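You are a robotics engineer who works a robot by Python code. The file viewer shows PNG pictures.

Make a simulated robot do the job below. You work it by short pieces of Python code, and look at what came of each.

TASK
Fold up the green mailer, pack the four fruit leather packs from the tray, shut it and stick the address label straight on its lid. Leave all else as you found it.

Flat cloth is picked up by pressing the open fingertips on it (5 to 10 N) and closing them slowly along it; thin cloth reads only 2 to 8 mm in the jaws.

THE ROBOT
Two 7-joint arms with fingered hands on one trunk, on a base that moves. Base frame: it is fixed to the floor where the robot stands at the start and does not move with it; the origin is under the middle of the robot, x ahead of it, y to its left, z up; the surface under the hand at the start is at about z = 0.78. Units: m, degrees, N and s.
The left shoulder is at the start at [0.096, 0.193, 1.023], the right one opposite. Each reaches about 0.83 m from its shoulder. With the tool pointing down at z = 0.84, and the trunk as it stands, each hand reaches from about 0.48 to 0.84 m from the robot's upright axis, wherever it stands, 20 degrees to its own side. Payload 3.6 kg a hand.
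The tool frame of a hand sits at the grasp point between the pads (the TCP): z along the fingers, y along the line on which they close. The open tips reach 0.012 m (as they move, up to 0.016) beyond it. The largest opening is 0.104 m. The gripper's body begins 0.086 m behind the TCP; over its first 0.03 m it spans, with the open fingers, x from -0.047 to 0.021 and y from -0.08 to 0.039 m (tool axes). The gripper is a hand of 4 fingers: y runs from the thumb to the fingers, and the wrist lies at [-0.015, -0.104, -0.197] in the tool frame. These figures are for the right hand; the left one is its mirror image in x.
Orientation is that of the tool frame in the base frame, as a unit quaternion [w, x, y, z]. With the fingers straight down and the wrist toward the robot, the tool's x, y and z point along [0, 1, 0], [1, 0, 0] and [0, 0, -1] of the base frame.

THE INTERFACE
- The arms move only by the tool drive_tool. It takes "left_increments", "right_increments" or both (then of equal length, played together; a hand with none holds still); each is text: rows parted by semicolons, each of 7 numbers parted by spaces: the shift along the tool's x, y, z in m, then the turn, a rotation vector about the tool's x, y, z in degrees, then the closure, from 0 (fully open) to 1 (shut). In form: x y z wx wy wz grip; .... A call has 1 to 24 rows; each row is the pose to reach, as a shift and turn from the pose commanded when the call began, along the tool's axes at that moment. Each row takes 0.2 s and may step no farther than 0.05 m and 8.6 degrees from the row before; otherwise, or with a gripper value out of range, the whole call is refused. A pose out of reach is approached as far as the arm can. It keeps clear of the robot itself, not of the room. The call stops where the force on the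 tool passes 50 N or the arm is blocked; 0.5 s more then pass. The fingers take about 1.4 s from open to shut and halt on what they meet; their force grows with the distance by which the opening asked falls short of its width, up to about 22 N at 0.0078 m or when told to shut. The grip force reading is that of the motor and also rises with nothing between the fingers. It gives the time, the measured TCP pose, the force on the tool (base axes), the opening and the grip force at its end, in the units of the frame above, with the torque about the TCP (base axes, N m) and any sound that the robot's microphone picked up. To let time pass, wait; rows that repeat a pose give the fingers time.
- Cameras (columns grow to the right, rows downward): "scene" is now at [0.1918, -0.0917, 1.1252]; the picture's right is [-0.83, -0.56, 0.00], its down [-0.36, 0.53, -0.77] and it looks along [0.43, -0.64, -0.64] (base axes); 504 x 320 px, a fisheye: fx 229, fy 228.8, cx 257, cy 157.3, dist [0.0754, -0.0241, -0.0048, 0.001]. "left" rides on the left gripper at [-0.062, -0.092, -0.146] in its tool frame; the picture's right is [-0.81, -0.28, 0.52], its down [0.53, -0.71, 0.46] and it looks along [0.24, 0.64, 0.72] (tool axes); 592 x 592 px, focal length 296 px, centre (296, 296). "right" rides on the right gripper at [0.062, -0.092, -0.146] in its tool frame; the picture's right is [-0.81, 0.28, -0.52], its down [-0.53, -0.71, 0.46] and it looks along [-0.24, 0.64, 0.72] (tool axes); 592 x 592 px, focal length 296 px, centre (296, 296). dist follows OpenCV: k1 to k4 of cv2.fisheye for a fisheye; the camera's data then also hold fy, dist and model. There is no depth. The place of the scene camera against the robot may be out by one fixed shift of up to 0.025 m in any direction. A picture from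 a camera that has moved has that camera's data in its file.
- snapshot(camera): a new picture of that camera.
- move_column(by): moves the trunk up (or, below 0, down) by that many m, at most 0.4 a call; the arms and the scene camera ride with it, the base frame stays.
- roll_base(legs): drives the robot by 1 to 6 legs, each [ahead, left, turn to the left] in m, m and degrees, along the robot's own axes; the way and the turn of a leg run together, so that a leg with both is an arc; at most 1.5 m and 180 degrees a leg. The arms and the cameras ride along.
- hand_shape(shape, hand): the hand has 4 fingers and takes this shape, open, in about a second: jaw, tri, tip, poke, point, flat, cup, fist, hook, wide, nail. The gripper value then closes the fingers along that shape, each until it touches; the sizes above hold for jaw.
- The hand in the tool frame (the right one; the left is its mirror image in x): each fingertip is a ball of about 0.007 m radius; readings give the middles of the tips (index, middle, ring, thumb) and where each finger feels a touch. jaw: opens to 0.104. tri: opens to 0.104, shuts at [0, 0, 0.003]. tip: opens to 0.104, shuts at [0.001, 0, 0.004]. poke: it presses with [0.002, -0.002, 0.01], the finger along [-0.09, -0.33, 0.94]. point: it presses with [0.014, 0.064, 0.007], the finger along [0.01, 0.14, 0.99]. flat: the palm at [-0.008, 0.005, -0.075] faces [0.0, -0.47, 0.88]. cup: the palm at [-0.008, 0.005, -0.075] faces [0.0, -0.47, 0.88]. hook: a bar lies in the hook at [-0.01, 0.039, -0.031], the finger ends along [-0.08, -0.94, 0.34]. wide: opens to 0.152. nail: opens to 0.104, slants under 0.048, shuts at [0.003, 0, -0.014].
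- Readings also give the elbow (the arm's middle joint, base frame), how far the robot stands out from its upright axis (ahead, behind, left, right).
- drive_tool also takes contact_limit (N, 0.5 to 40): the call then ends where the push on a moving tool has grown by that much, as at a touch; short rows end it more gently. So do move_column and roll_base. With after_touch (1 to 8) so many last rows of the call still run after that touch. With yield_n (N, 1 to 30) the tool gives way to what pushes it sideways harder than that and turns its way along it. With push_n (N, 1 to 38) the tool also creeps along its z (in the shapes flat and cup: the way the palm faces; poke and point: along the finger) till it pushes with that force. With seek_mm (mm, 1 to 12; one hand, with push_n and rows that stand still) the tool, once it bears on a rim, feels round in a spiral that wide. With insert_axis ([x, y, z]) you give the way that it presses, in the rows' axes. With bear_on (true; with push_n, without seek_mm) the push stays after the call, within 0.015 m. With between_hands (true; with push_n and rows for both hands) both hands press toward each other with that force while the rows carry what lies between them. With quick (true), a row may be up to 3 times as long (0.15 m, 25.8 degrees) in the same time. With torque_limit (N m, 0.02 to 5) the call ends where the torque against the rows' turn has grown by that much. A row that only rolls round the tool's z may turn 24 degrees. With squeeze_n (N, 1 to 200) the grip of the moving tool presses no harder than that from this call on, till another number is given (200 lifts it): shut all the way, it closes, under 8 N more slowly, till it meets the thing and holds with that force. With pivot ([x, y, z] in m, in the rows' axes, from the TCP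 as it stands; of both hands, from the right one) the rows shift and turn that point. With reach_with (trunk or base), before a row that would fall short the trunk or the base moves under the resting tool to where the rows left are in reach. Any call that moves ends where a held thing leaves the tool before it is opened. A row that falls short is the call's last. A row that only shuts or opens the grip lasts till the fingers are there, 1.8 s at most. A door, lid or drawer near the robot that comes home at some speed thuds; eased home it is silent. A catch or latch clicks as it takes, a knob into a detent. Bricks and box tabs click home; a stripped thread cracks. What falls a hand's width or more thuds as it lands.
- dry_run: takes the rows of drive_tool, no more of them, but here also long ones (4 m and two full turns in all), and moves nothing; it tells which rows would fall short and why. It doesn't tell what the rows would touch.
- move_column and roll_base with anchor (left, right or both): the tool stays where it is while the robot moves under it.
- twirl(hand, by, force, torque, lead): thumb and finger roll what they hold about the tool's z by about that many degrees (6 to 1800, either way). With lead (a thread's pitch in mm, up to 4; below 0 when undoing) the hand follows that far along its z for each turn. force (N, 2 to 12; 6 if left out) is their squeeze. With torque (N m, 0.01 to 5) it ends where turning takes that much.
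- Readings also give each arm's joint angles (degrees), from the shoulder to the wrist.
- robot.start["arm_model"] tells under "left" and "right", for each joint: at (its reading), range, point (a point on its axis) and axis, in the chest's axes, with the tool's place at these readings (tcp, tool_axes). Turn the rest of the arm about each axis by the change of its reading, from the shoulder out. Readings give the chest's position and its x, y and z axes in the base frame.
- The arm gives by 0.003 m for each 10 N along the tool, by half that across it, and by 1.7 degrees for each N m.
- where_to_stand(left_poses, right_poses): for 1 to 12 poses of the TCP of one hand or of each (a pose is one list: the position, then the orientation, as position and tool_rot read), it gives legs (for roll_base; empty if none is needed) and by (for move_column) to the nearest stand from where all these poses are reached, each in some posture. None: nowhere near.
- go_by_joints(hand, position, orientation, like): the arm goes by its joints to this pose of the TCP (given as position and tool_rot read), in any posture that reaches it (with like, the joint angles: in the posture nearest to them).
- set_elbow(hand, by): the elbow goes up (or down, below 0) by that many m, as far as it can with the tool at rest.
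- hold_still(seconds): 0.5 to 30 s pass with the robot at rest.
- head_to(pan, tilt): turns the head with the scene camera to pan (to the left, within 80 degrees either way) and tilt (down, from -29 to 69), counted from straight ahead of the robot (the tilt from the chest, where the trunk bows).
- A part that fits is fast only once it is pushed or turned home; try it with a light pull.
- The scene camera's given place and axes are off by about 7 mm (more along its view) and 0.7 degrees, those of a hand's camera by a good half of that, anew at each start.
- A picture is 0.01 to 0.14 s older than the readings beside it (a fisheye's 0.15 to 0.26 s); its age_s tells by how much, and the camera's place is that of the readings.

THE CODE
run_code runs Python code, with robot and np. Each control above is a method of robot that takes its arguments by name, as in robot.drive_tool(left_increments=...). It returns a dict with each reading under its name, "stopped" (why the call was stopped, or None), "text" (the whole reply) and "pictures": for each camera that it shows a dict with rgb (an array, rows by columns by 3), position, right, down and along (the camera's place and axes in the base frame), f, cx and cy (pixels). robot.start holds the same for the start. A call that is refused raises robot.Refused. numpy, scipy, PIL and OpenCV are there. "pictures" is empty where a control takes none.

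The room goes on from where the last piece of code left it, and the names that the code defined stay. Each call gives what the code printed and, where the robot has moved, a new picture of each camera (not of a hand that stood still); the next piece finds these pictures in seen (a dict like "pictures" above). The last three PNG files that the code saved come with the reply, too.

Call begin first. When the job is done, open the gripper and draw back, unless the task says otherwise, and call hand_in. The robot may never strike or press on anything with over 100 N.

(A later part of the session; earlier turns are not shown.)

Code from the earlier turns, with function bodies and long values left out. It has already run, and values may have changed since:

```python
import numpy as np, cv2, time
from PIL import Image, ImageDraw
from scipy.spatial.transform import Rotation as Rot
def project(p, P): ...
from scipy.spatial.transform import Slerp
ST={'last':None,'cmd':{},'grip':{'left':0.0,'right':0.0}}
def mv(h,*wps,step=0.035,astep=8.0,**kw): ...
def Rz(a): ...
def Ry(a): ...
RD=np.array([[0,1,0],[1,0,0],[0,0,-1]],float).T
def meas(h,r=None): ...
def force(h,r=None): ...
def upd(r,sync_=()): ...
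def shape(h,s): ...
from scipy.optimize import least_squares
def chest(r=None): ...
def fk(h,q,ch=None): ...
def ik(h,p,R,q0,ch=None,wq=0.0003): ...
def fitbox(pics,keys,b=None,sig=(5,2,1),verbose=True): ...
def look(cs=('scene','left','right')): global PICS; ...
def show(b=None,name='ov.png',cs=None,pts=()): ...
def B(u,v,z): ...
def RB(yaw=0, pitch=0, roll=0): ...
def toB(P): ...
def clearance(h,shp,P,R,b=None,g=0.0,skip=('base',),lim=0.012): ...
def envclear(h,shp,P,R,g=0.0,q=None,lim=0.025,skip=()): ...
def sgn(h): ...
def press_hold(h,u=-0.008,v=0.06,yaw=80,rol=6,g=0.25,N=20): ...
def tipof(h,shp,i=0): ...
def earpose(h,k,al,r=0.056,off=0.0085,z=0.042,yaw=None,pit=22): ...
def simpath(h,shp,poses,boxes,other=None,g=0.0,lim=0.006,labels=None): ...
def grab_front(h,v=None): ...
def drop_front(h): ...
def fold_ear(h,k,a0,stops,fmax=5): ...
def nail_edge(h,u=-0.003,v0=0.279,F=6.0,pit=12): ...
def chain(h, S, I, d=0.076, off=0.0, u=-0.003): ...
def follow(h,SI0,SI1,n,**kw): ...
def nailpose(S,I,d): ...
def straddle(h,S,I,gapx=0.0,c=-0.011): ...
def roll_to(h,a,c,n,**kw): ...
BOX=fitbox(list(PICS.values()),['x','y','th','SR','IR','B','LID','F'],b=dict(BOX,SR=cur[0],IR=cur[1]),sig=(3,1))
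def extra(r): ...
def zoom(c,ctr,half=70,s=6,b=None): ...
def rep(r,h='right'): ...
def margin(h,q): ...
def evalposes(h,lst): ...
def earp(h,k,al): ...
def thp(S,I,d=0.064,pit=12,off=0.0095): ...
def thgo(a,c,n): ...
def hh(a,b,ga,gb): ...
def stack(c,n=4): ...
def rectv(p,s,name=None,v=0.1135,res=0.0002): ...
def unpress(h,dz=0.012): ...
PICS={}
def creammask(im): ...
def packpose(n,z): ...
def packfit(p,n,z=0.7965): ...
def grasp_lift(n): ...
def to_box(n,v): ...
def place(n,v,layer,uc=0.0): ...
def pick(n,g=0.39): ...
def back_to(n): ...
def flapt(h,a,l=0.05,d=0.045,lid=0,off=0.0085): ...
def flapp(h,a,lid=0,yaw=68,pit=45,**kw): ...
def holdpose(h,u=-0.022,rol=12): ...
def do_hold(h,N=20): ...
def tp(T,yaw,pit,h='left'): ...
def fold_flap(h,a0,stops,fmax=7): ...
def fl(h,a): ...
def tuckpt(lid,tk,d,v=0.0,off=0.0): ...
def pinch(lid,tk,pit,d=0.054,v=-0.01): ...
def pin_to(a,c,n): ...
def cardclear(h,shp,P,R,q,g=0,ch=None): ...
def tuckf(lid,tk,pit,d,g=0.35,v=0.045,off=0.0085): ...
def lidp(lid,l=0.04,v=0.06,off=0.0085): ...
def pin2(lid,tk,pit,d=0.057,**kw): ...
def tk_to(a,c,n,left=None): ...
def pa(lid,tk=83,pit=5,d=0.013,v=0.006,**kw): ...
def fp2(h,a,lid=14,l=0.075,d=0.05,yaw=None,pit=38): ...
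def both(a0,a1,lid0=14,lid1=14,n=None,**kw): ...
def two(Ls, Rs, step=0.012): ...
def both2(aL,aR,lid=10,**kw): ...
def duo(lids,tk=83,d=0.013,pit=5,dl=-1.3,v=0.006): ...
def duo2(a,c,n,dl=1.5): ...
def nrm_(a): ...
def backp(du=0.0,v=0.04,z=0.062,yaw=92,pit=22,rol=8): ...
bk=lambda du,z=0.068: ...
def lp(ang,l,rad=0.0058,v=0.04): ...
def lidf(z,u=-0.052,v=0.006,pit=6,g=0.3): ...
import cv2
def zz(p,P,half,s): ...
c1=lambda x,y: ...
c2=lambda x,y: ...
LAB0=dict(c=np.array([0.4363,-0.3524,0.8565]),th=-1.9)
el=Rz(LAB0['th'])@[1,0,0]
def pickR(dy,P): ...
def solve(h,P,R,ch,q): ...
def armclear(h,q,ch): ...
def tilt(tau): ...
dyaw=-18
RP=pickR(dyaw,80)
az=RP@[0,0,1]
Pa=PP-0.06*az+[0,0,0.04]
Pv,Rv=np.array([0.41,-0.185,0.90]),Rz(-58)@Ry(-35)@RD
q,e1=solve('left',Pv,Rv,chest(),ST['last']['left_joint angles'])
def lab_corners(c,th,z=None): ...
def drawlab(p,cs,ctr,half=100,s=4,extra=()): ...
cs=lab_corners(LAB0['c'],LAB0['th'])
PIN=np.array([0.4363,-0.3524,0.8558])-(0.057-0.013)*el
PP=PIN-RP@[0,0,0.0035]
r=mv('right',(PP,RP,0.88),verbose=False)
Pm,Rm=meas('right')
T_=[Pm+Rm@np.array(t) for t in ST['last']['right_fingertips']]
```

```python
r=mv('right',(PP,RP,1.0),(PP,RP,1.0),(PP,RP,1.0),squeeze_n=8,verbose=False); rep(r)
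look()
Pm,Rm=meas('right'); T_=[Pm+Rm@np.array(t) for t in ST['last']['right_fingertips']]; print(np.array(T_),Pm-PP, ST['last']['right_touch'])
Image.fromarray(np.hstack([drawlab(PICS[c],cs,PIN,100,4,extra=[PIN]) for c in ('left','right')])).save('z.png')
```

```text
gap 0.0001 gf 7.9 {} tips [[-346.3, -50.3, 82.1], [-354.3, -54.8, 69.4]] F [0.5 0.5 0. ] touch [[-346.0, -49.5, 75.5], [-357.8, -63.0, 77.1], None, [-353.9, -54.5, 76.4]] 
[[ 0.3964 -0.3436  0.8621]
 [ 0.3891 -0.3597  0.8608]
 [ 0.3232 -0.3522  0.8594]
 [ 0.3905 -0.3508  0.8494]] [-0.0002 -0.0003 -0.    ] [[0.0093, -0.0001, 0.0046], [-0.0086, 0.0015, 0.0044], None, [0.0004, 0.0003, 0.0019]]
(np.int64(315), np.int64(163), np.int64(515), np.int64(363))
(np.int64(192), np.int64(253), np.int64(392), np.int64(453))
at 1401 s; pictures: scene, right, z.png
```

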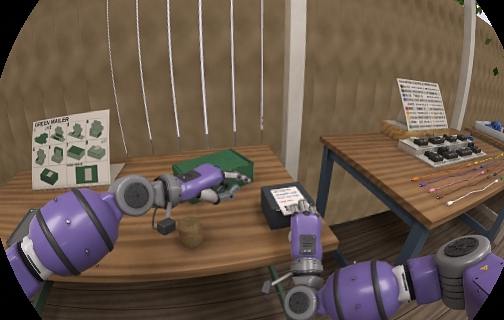

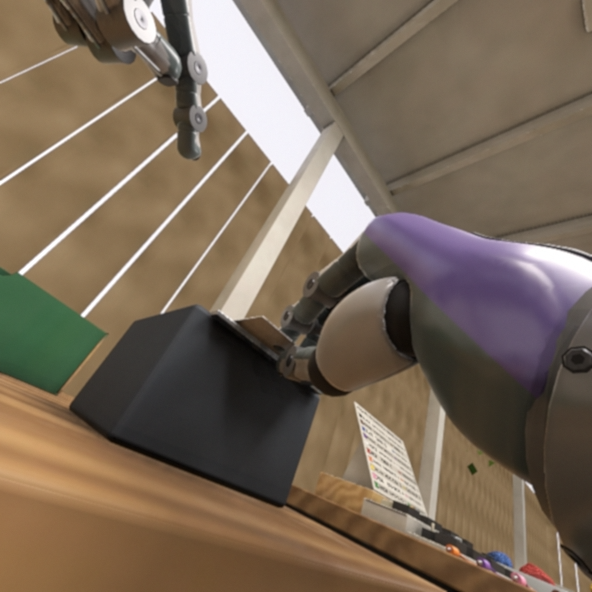

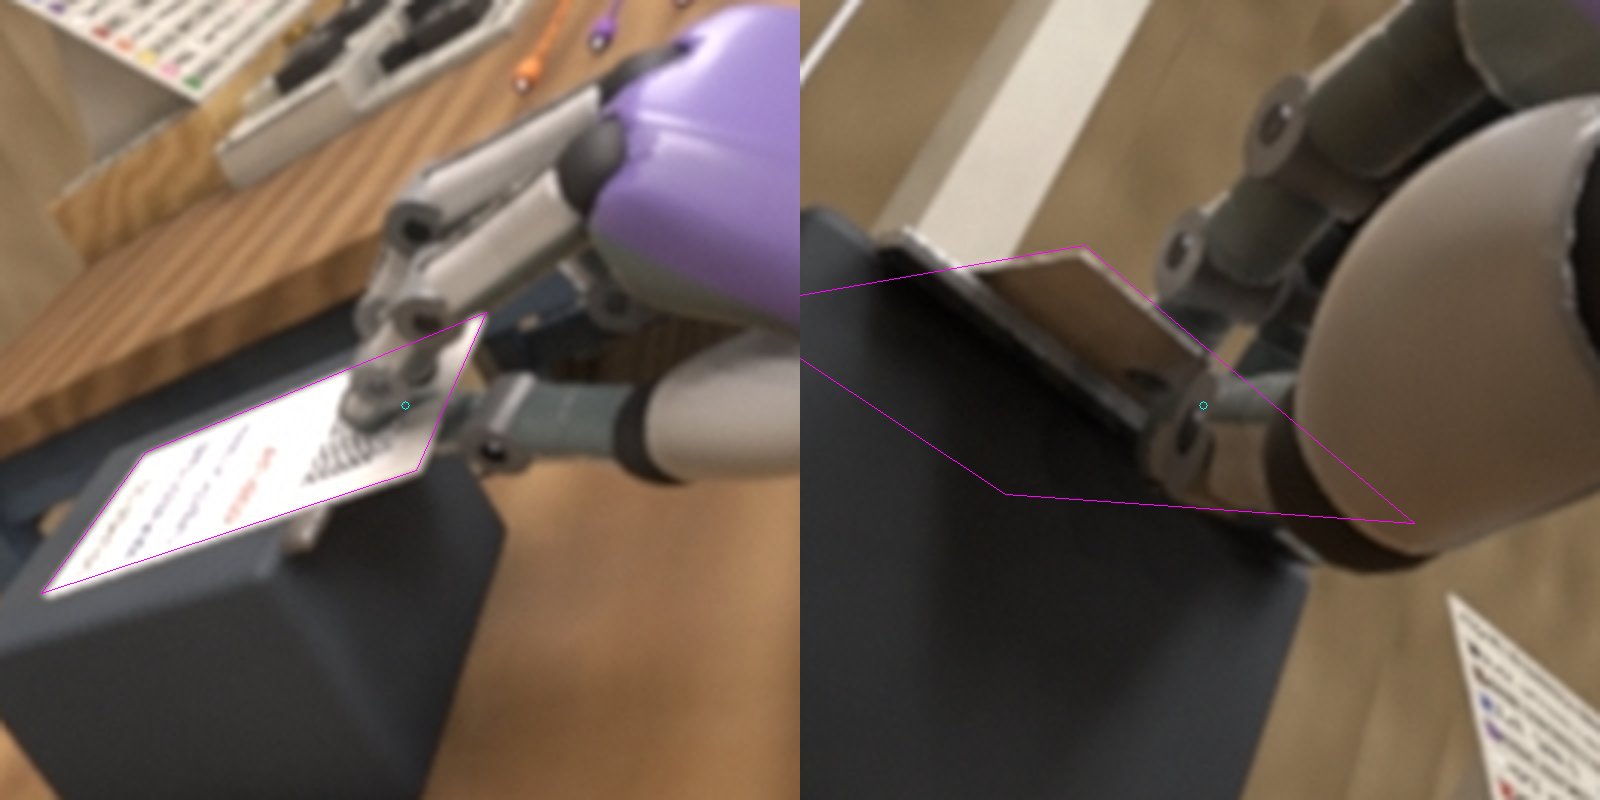

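```python
for dz,db in ((0.003,0.001),(0.007,0.002),(0.014,0.003)):
    r=mv('right',(PP+[0,0,dz]-db*el,RP,1.0),step=0.002,verbose=False); rep(r)
    if np.linalg.norm(force('right'))>5: break
look()
Image.fromarray(np.hstack([drawlab(PICS[c],cs,PIN,100,4,extra=[PIN]) for c in ('left','right')])).save('z.png')
```

```text
gap 0.0001 gf 7.9 {} tips [[-347.5, -49.7, 84.9], [-355.5, -54.2, 72.2]] F [-0.7  0.6  0. ] touch [[-347.1, -49.4, 79.4], [-360.0, -62.4, 79.9], None, [-355.2, -54.4, 78.6]] 
gap 0.0001 gf 7.7 {} tips [[-347.1, -50.3, 88.4], [-355.1, -54.8, 75.7]] F [-0.3 -0.3 -0.2] touch [[-347.3, -49.8, 83.5], [-358.8, -62.8, 83.0], None, [-354.4, -55.3, 82.1]] 
gap 0.0001 gf 8.1 {} tips [[-348.8, -49.2, 94.2], [-357.9, -53.2, 84.2]] F [-0.1 -0.3 -0.7] touch [[-349.8, -48.6, 89.5], [-361.1, -61.2, 90.5], None, [-357.5, -54.6, 90.0]] 
(np.int64(315), np.int64(163), np.int64(515), np.int64(363))
(np.int64(180), np.int64(273), np.int64(380), np.int64(473))
at 1404 s; pictures: scene, right, z.png
```

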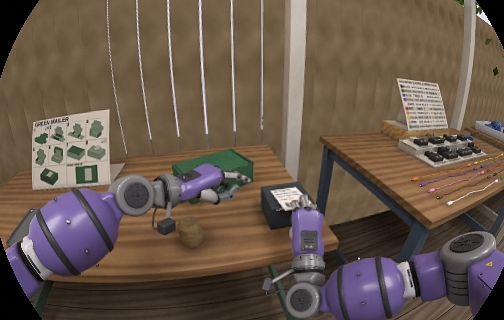

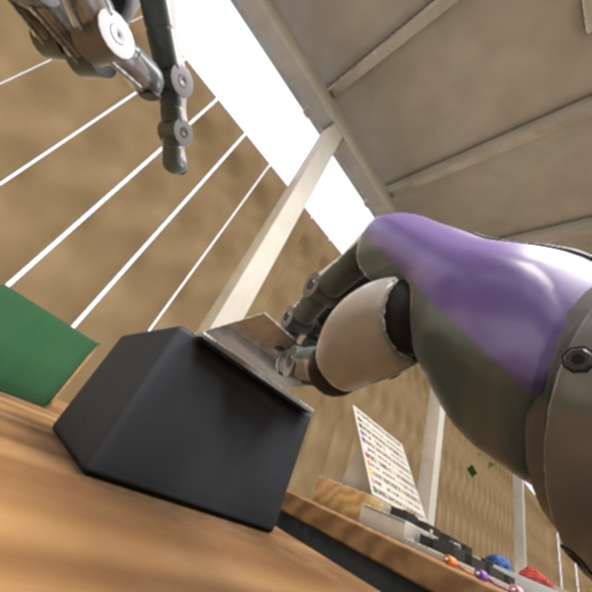

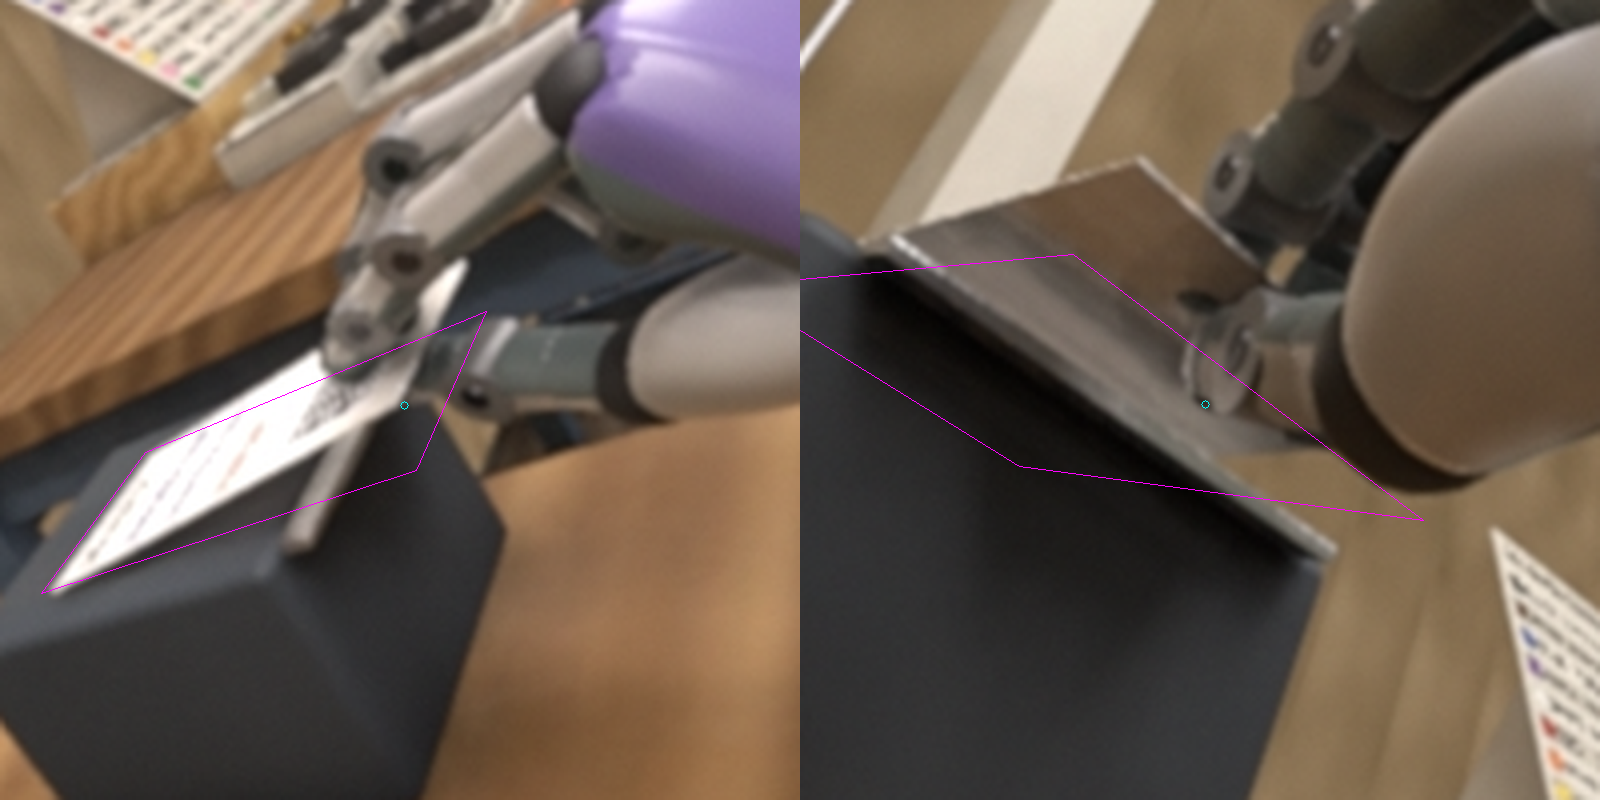

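```python
for dz,db in ((0.028,0.004),(0.045,0.004),(0.07,0.004)):
    r=mv('right',(PP+[0,0,dz]-db*el,RP,1.0),step=0.005,verbose=False); rep(r); print(np.round(ST['last']['right_joint angles']))
look()
Image.fromarray(np.hstack([drawlab(PICS[c],cs,PIN+[0.04,0,0.05],110,4,extra=[PIN]) for c in ('left','right')])).save('z.png')
```

```text
gap 0.0001 gf 8.4 {} tips [[-349.4, -48.2, 109.1], [-356.6, -53.1, 98.7]] F [-0.3  0.2 -0.3] touch [[-350.8, -46.8, 103.4], [-363.2, -60.2, 104.4], None, [-356.9, -53.1, 103.4]] 
[  95.   44. -101.   96.  -55.  -95.  119.]
gap 0.0001 gf 8.6 {} tips [[-349.4, -49.5, 126.8], [-356.6, -54.4, 116.4]] F [ 0.3  0.3 -0.1] touch [[-350.8, -48.4, 121.0], [-362.8, -61.5, 122.0], None, [-357.0, -54.9, 120.9]] 
[  97.   45. -102.   98.  -53.  -95.  117.]
gap 0.0001 gf 8.3 {} tips [[-349.4, -49.2, 150.1], [-356.6, -54.1, 139.7]] F [-0.1 -0.6  0.1] touch [[-350.3, -49.0, 144.1], [-362.7, -61.2, 145.7], None, [-356.8, -53.9, 144.5]] 
[  99.   46. -100.  102.  -52.  -94.  114.]
(np.int64(245), np.int64(128), np.int64(465), np.int64(348))
(np.int64(127), np.int64(268), np.int64(347), np.int64(488))
at 1407 s; pictures: scene, right, z.png
```

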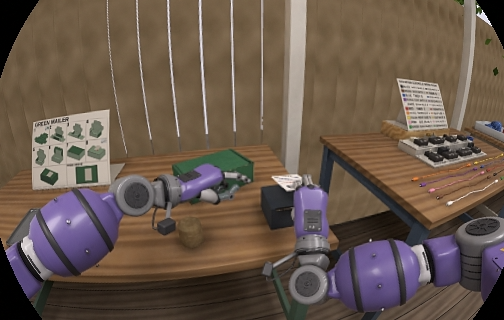

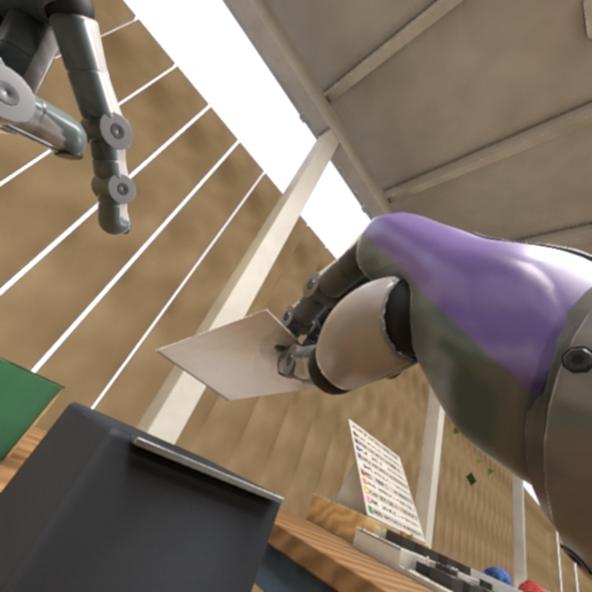

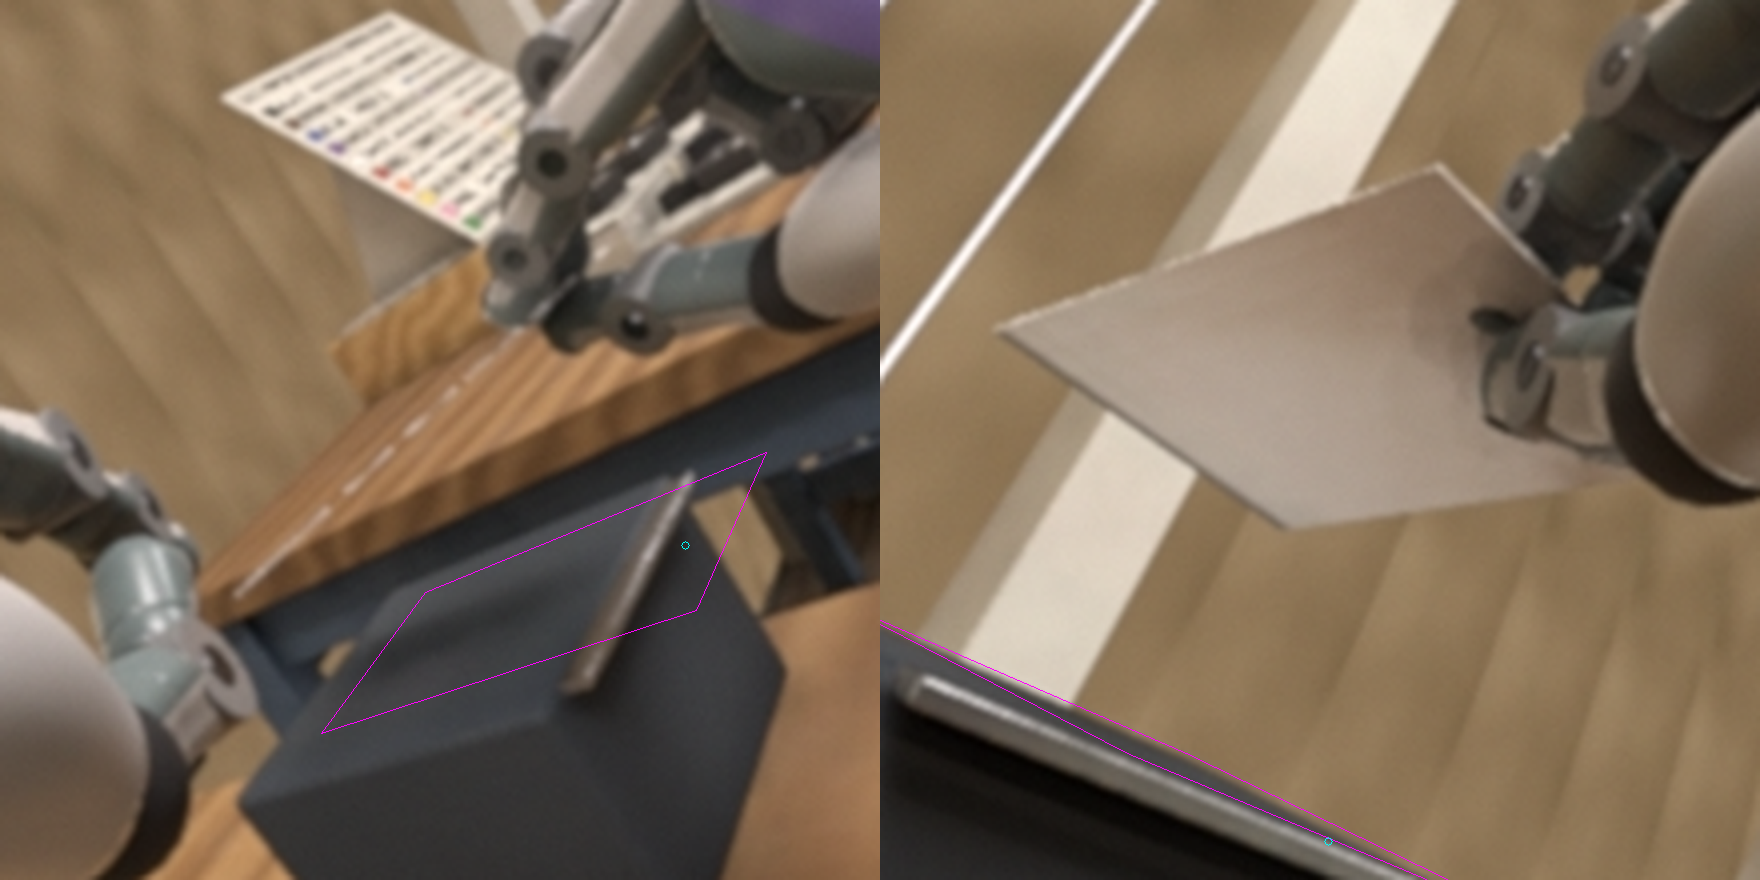

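```python
mv('left',(np.array([0.44,-0.19,1.0]),Rz(-65)@Ry(-22)@RD,0),verbose=False)
VL=stack('left',4); VR_=stack('right',4)
Pm,Rm=meas('right')
def labpose_init():
    Rl_=Rz(-1.9)@Ry(20); pin=Pm+Rm@[0,0,0.0035]; return pin+Rl_@[0.044,0,0],Rl_
def corners(c,R): return [c+R@[sx*0.057,sy*0.0385,0] for sx,sy in ((1,1),(1,-1),(-1,-1),(-1,1))]
c_,R_=labpose_init()
Image.fromarray(np.hstack([drawlab(p,corners(c_,R_),c_,110,4) for p in (VL,VR_)])).save('z.png')
```

```text
(np.int64(281), np.int64(168), np.int64(501), np.int64(388))
(np.int64(133), np.int64(265), np.int64(353), np.int64(485))
at 1408 s; pictures: scene, left, z.png
```

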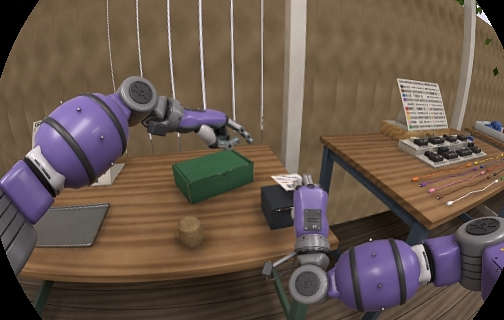

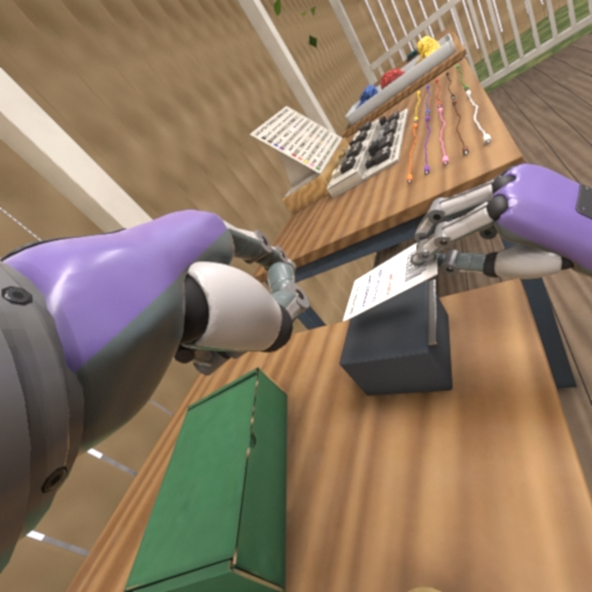

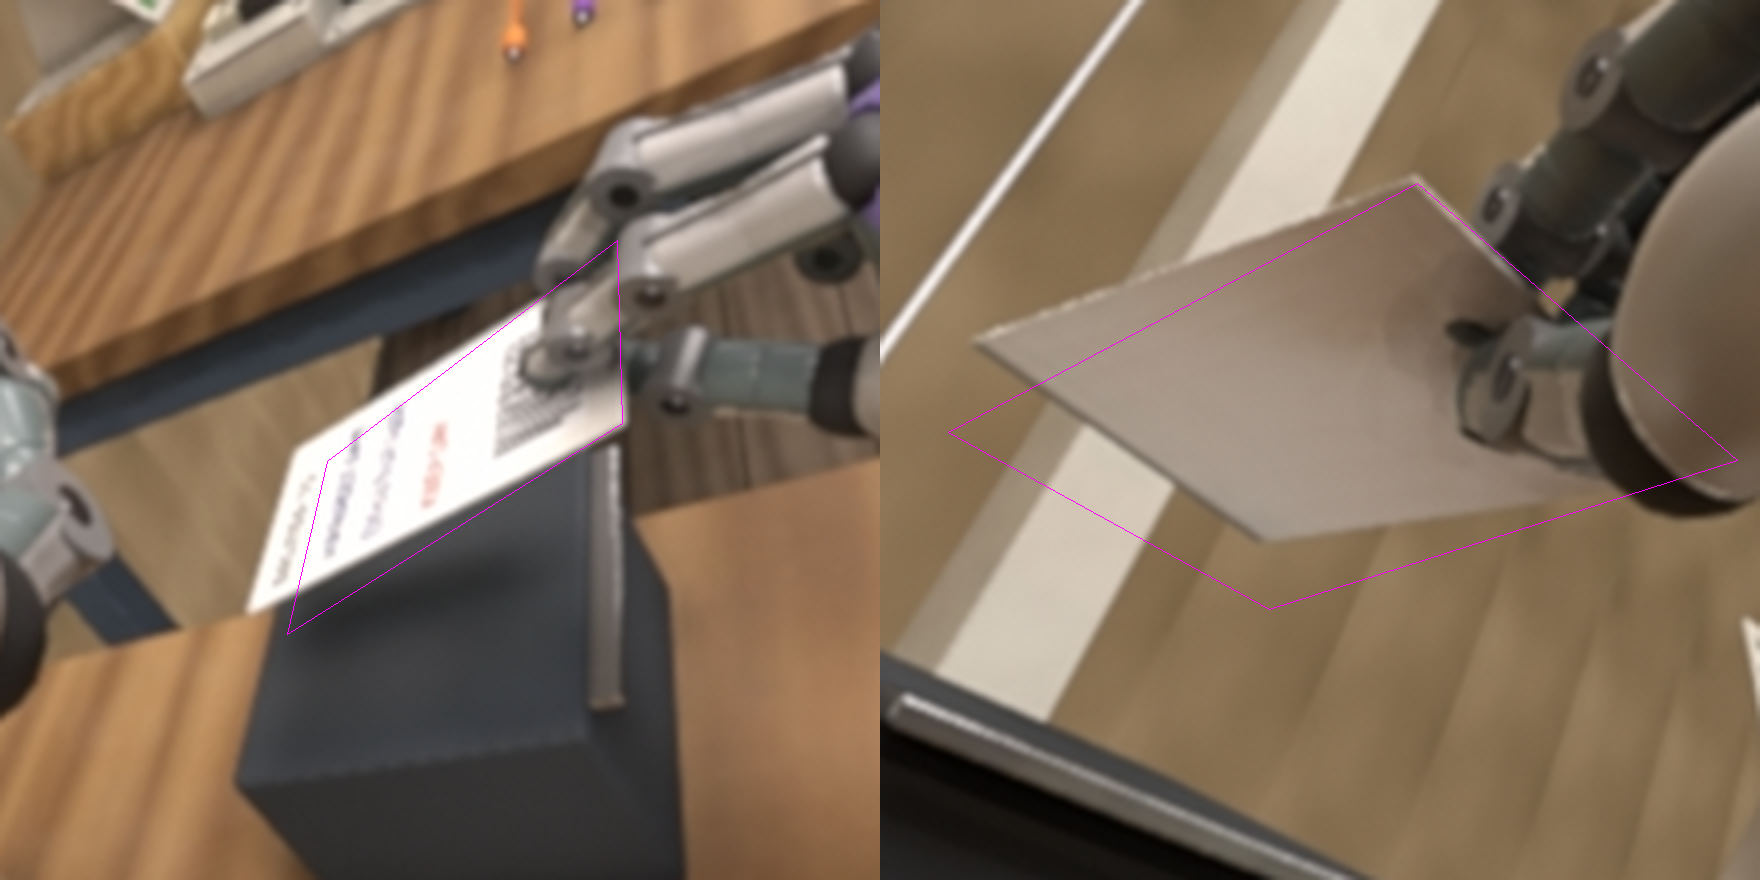

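```python
def fitlab(obs,c0,R0):
    def f(x):
        cs_=corners(c0+x[:3],Rot.from_rotvec(x[3:]).as_matrix()@R0)
        return np.concatenate([project(p,cs_[i])-np.array(uv) for p,i,uv in obs])
    s=least_squares(f,np.zeros(6),x_scale=[0.001]*3+[0.01]*3); print('res px',s.fun.round(1))
    return c0+s.x[:3],Rot.from_rotvec(s.x[3:]).as_matrix()@R0
px=lambda o,x,y,s=4,off=0:(o[0]+(x-off)/s-0.5,o[1]+y/s-0.5)
obs=[(VL,0,px((281,168),246,613)),(VL,1,px((281,168),296,449)),(VL,3,px((281,168),627,428)),
     (VR_,0,px((133,265),972,340,off=880)),(VR_,1,px((133,265),1267,543,off=880)),(VR_,3,px((133,265),1416,175,off=880))]
c_,R_=fitlab(obs,c_,R_)
print(c_,Rot.from_matrix(R_).as_euler('ZYX',degrees=True))
LREL=(Rm.T@(c_-Pm),Rm.T@R_); print(LREL[0], R_.T@(Pm+Rm@[0,0,0.0035]-c_))
def handfor(tau,h=0.0,v=-0.019,du=0.0,dth=0.0):
    Rl_=Rz(BOX['th']+dth)@Ry(tau); far=B(0.057+du,v,0.0803+h); c=far-Rl_@[0.057,0,0]
    R=Rl_@LREL[1].T; return c-R@LREL[0],R
ch=chest()
for tau in (20,25,30,35):
    Pp,Rp=handfor(tau)
    for dx,dy in ((0.28,0.0),(0.31,0.03)):
        c2_=(ch[0]+[dx,dy,0],ch[1]); q,e1=solve('right',Pp,Rp,c2_,ST['last']['right_joint angles'])
        print('place',tau,dx,dy,np.round(q).astype(int).tolist(),round(e1,3),round(margin('right',q)),armclear('right',q,c2_),fk('right',q,c2_)[2][5].round(3),fk('right',q,c2_)[2][3].round(3))
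    print(envclear('right','jaw',Pp,Rp,g=1,lim=0.04),clearance('right','jaw',Pp,Rp,BOX,g=1.0,lim=0.02))
```

```text
res px [ 0.1 -0.2 -0.1  0.   0.2 -0.5  0.   0.1 -0.1 -0.  -0.3  0. ]
[ 0.4316 -0.3493  0.9153] [-0.3447 11.7095  3.1949]
[ 0.0163 -0.0024  0.0443] [-0.044  -0.002   0.0004]
place 20 0.28 0.0 [101, 38, -105, 102, -53, -78, 115] 0.0 37 {'printer': -33, 'table': 16} [ 0.452 -0.234  0.854] [ 0.345 -0.472  0.979]
place 20 0.31 0.03 [101, 45, -107, 109, -56, -80, 115] 0.0 35 {'printer': -32, 'table': 16} [ 0.452 -0.234  0.854] [ 0.352 -0.473  0.984]
{'printer': (6, 0), 'cyl': (32, 2), 'table': (22, 0)} {'F': (16, [0, -22, -28]), 'LID': (16, [0, -20, -18]), 'TK': (18, [0, -22, -28])}
place 25 0.28 0.0 [104, 40, -104, 106, -46, -75, 109] 0.0 38 {'printer': -11, 'table': 43} [ 0.453 -0.234  0.881] [ 0.345 -0.479  0.992]
place 25 0.31 0.03 [103, 47, -105, 113, -49, -76, 110] 0.0 31 {'printer': -10, 'table': 43} [ 0.453 -0.234  0.881] [ 0.351 -0.479  0.997]
{'printer': (11, 0), 'cyl': (34, 2)} {}
place 30 0.28 0.0 [107, 41, -103, 108, -39, -72, 104] 0.0 36 {'printer': 13} [ 0.456 -0.233  0.908] [ 0.347 -0.483  1.005]
place 30 0.31 0.03 [106, 48, -104, 116, -41, -73, 104] 0.0 28 {'printer': 13} [ 0.456 -0.233  0.908] [ 0.352 -0.484  1.01 ]
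{'printer': (27, 0)} {}
place 35 0.28 0.0 [110, 41, -101, 110, -30, -69, 99] 0.0 34 {'printer': 36} [ 0.461 -0.231  0.935] [ 0.35  -0.485  1.019]
place 35 0.31 0.03 [109, 48, -103, 118, -32, -70, 99] 0.0 26 {'printer': 37} [ 0.461 -0.231  0.935] [ 0.354 -0.486  1.023]
{} {}
at 1408 s; pictures: none, as the robot has not moved
```

```python
Pp,Rp=handfor(30)
mv('left',(np.array([0.42,-0.02,1.02]),Rz(-50)@Ry(-18)@RD,0),verbose=False)
Pm,Rm=ST['cmd']['right']
r=mv('right',(Pm+[0,0.02,0.05],Rm,1.0),(np.array([0.385,-0.27,1.01]),Rp,1.0),step=0.02,astep=5,verbose=False); rep(r); print(np.round(ST['last']['right_joint angles']),ST['last']['right_elbow'])
print(hh(('left','point',*meas('left')),('right','jaw',*meas('right')),0,1))
r=robot.roll_base(legs=[[0.29,0,0]]); upd(r,('left','right')); print(r['stopped'], r['robot x, y, heading']); print(meas('right')[0],meas('left')[0],chest()[0])
robot.head_to(pan=0,tilt=33)
look()
```

```text
gap 0.0001 gf 8.5 {} tips [[-321.0, 28.2, 230.0], [-330.5, 20.0, 222.0]] F [-0.5 -0.7  0. ] touch [[-324.2, 28.1, 225.2], [-329.4, 10.6, 228.6], None, [-326.5, 19.1, 226.7]] 
[116.  57. -98. 120. -28. -62.  98.] [-0.1935, -0.5104, 1.0554]
0.187
None [-0.0148, -0.1105, -22.7]
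[ 0.6731 -0.2712  1.0088] [ 0.7087 -0.0199  1.0188] [ 0.0945 -0.1089  1.0967]
at 1417 s; pictures: scene, right, left
```

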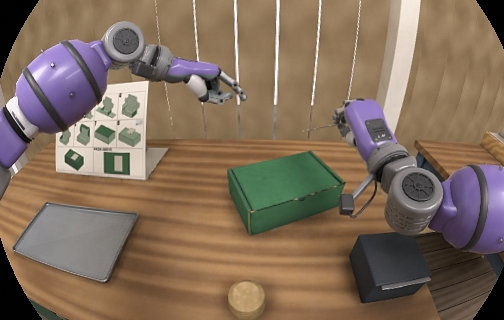

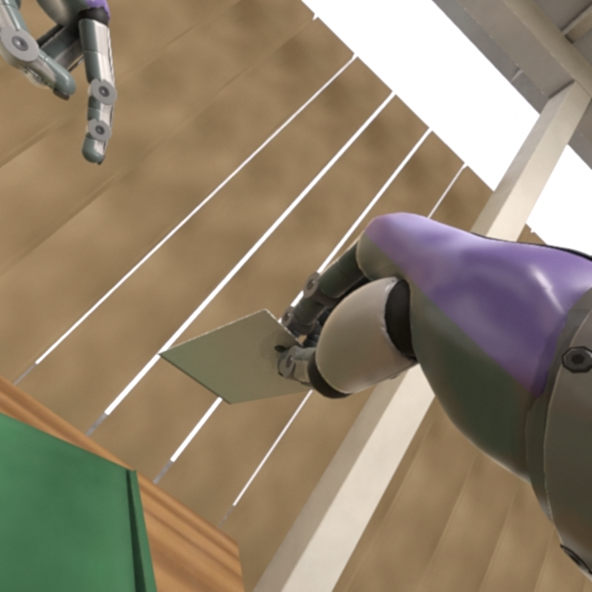

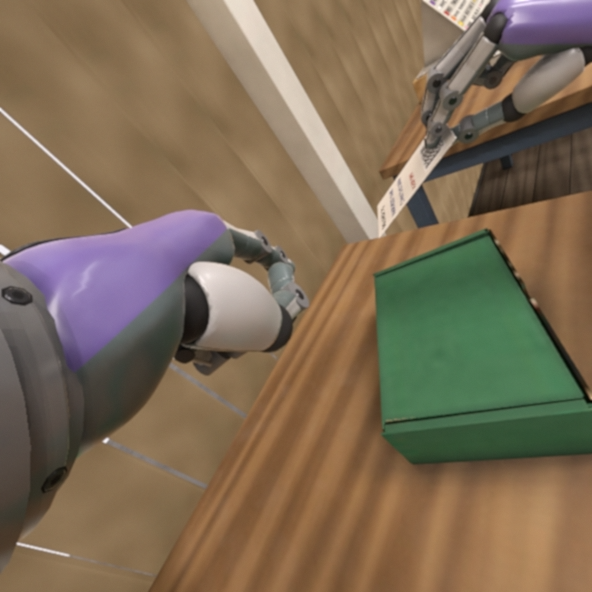

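```python
BOX.update(LID=90.5,TK=89)
bb=fitbox(list(PICS.values()),['x','y','th'],b=BOX); BOX.update({k:bb[k] for k in ('x','y','th')})
ev=Rz(BOX['th'])@[0,1,0]; eu=Rz(BOX['th'])@[1,0,0]
Ph,Rh=handfor(30,h=0.03)
r=mv('right',(Ph+[0,0,0.03],Rh,1.0),(Ph,Rh,1.0),step=0.015,verbose=False); rep(r)
q=np.array(ST['last']['right_joint angles']); print(np.round(q),armclear('right',q,chest()))
def pressp(u,v,z,yaw=78,pit=14):
    R=RB(-yaw,pit); return B(u,v,z)-R@tipof('left','point'),R,0
for a in ((0.052,-0.019,0.089),(0.06,0.05,0.14)):
    P,R,_=pressp(*a); q,e1=solve('left',P,R,chest(),ST['last']['left_joint angles']); print(np.round(q),round(e1,4),hh(('left','point',P,R),('right','jaw',*handfor(30)),0,1),cardclear('left','point',P,R,q))
mv('left',pressp(0.06,0.06,0.15),verbose=False)
look(); bb=fitbox(list(PICS.values()),['x','y','th'],b=BOX); show(bb)
```

```text
fit {'x': 0.7012, 'y': -0.171, 'th': 21.2} cost 281.8
gap 0.0001 gf 8.5 {} tips [[-26.9, -11.0, 164.7], [-36.4, -19.2, 156.7]] F [-0.5  0.5  0.3] touch [[-29.8, -11.7, 160.1], [-35.3, -27.9, 163.2], None, [-32.1, -20.4, 161.8]] 
[ 108.   42. -100.  113.  -36.  -72.  100.] {'printer': 38}
[110.  18. -75.  53.  99. -45. -34.] 0.0 0.065 0.244
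[113.  30. -73.  65. 102. -51. -32.] 0.0 0.095 0.235
fit {'x': 0.701, 'y': -0.1712, 'th': 21.2} cost 896.1
at 1421 s; pictures: scene, right, left, ov.png
```

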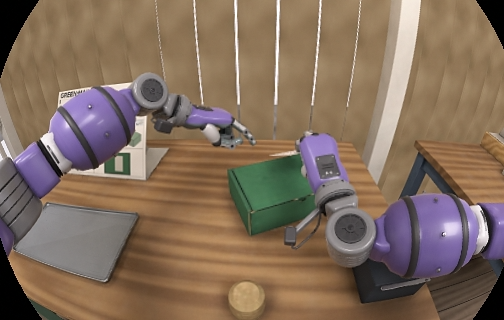

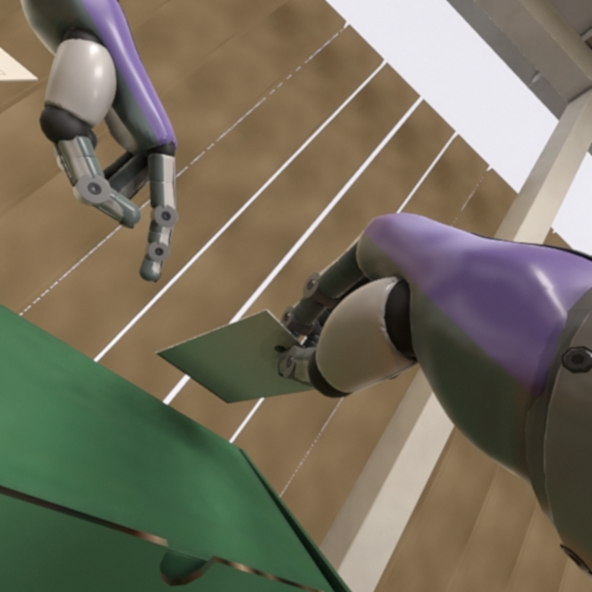

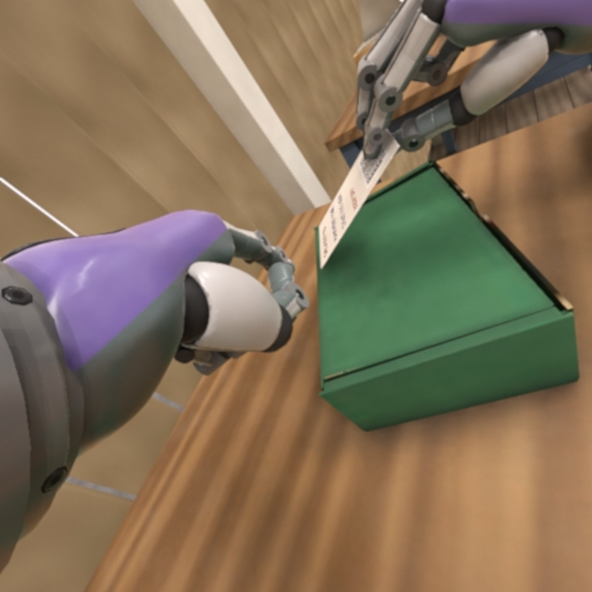

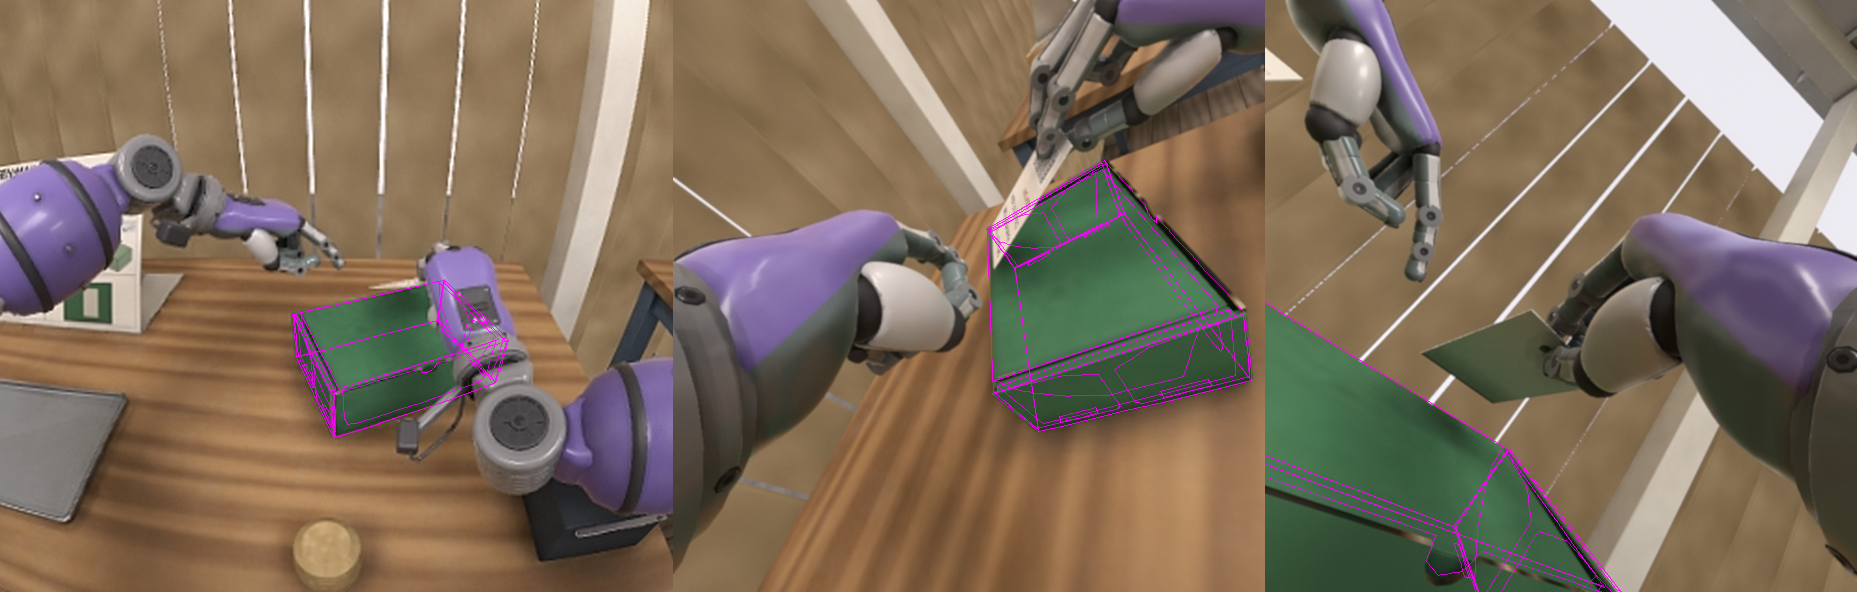

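```python
BOX.update(x=0.7011,y=-0.1711,th=21.2)
VL=stack('left',4); VR_=stack('right',4)
Pm,Rm=meas('right'); c_,R_=Pm+Rm@LREL[0],Rm@LREL[1]
lidc=[B(0.0785,0.121,0.0795),B(0.0785,-0.121,0.0795),B(-0.0795,-0.121,0.0795),B(-0.0795,0.121,0.0795)]
Image.fromarray(np.hstack([drawlab(p,corners(c_,R_),c_,110,4,extra=lidc) for p in (VL,VR_)])).save('z.png')
print([(toB(c)*1000).round(1) for c in corners(c_,R_)])
```

```text
(np.int64(239), np.int64(86), np.int64(459), np.int64(306))
(np.int64(133), np.int64(253), np.int64(353), np.int64(473))
[array([ 55.2,  20.6, 111.3]), array([ 55.2, -56.4, 111.4]), array([-43.7, -56.3, 167.9]), array([-43.7,  20.7, 167.8])]
at 1421 s; pictures: z.png
```

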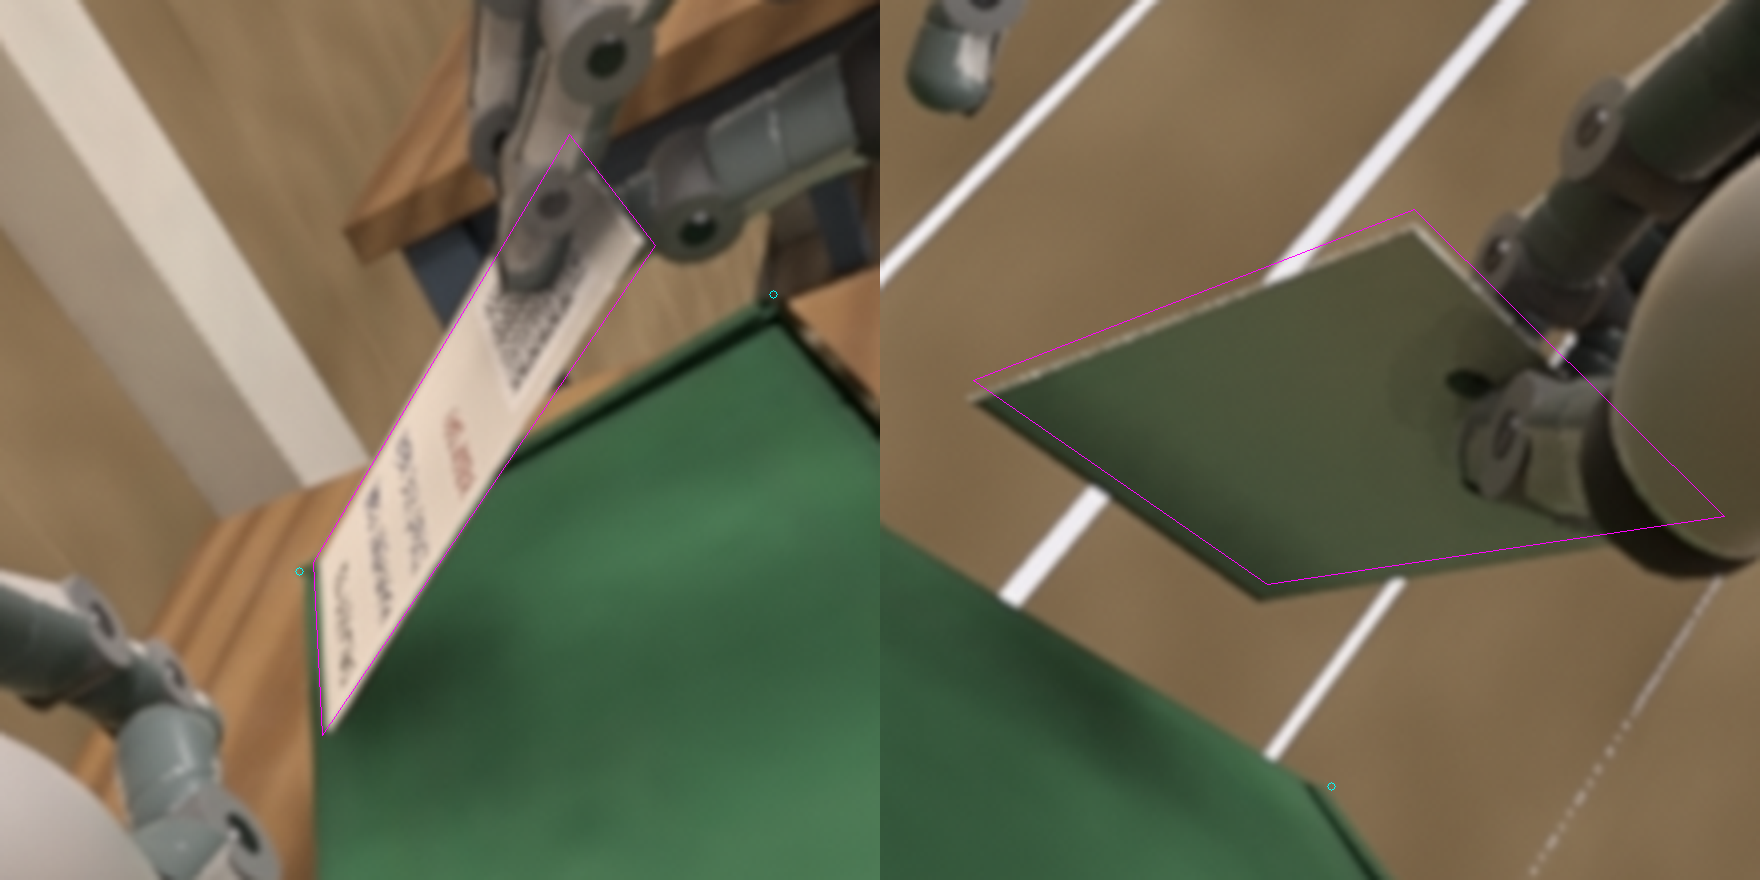

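```python
r=mv('right',handfor(30,h=0.008,du=0.001)+(1.0,),step=0.006,verbose=False); rep(r); q=np.array(ST['last']['right_joint angles']); print(np.round(q),armclear('right',q,chest()))
r=mv('right',handfor(30,h=-0.002,du=0.001)+(1.0,),step=0.002,contact_limit=3,verbose=False); rep(r); q=np.array(ST['last']['right_joint angles']); print(np.round(q),armclear('right',q,chest()))
mv('left',pressp(0.062,0.03,0.125),verbose=False)
VL=stack('left',4); VR_=stack('right',4)
Pm,Rm=meas('right'); c_,R_=Pm+Rm@LREL[0],Rm@LREL[1]
Image.fromarray(np.hstack([drawlab(p,corners(c_,R_),c_,110,4,extra=lidc) for p in (VL,VR_)])).save('z.png')
print([(toB(c)*1000).round(1) for c in corners(c_,R_)])
```

```text
gap 0.0001 gf 8.4 {} tips [[-23.8, -11.0, 143.5], [-33.3, -19.2, 135.5]] F [-0.1 -0.7 -1.3] touch [[-26.7, -11.1, 139.8], [-31.6, -27.3, 142.4], None, [-30.2, -19.6, 140.6]] 
[ 105.   42. -100.  110.  -39.  -72.  102.] {'printer': 19}
gap 0.0001 gf 7.7 {} tips [[-24.9, -12.1, 133.3], [-34.4, -20.3, 125.3]] F [0.1 0.1 0.5] touch [[-28.9, -13.2, 128.7], [-33.1, -29.4, 130.5], None, [-31.2, -20.8, 130.2]] 
[ 104.   41. -100.  109.  -40.  -72.  103.] {'printer': 11}
(np.int64(247), np.int64(105), np.int64(467), np.int64(325))
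(np.int64(132), np.int64(253), np.int64(352), np.int64(473))
[array([57.4, 19.4, 80.1]), array([ 57.4, -57.6,  80.2]), array([-41.6, -57.6, 136.7]), array([-41.6,  19.4, 136.6])]
at 1424 s; pictures: scene, right, left, z.png
```

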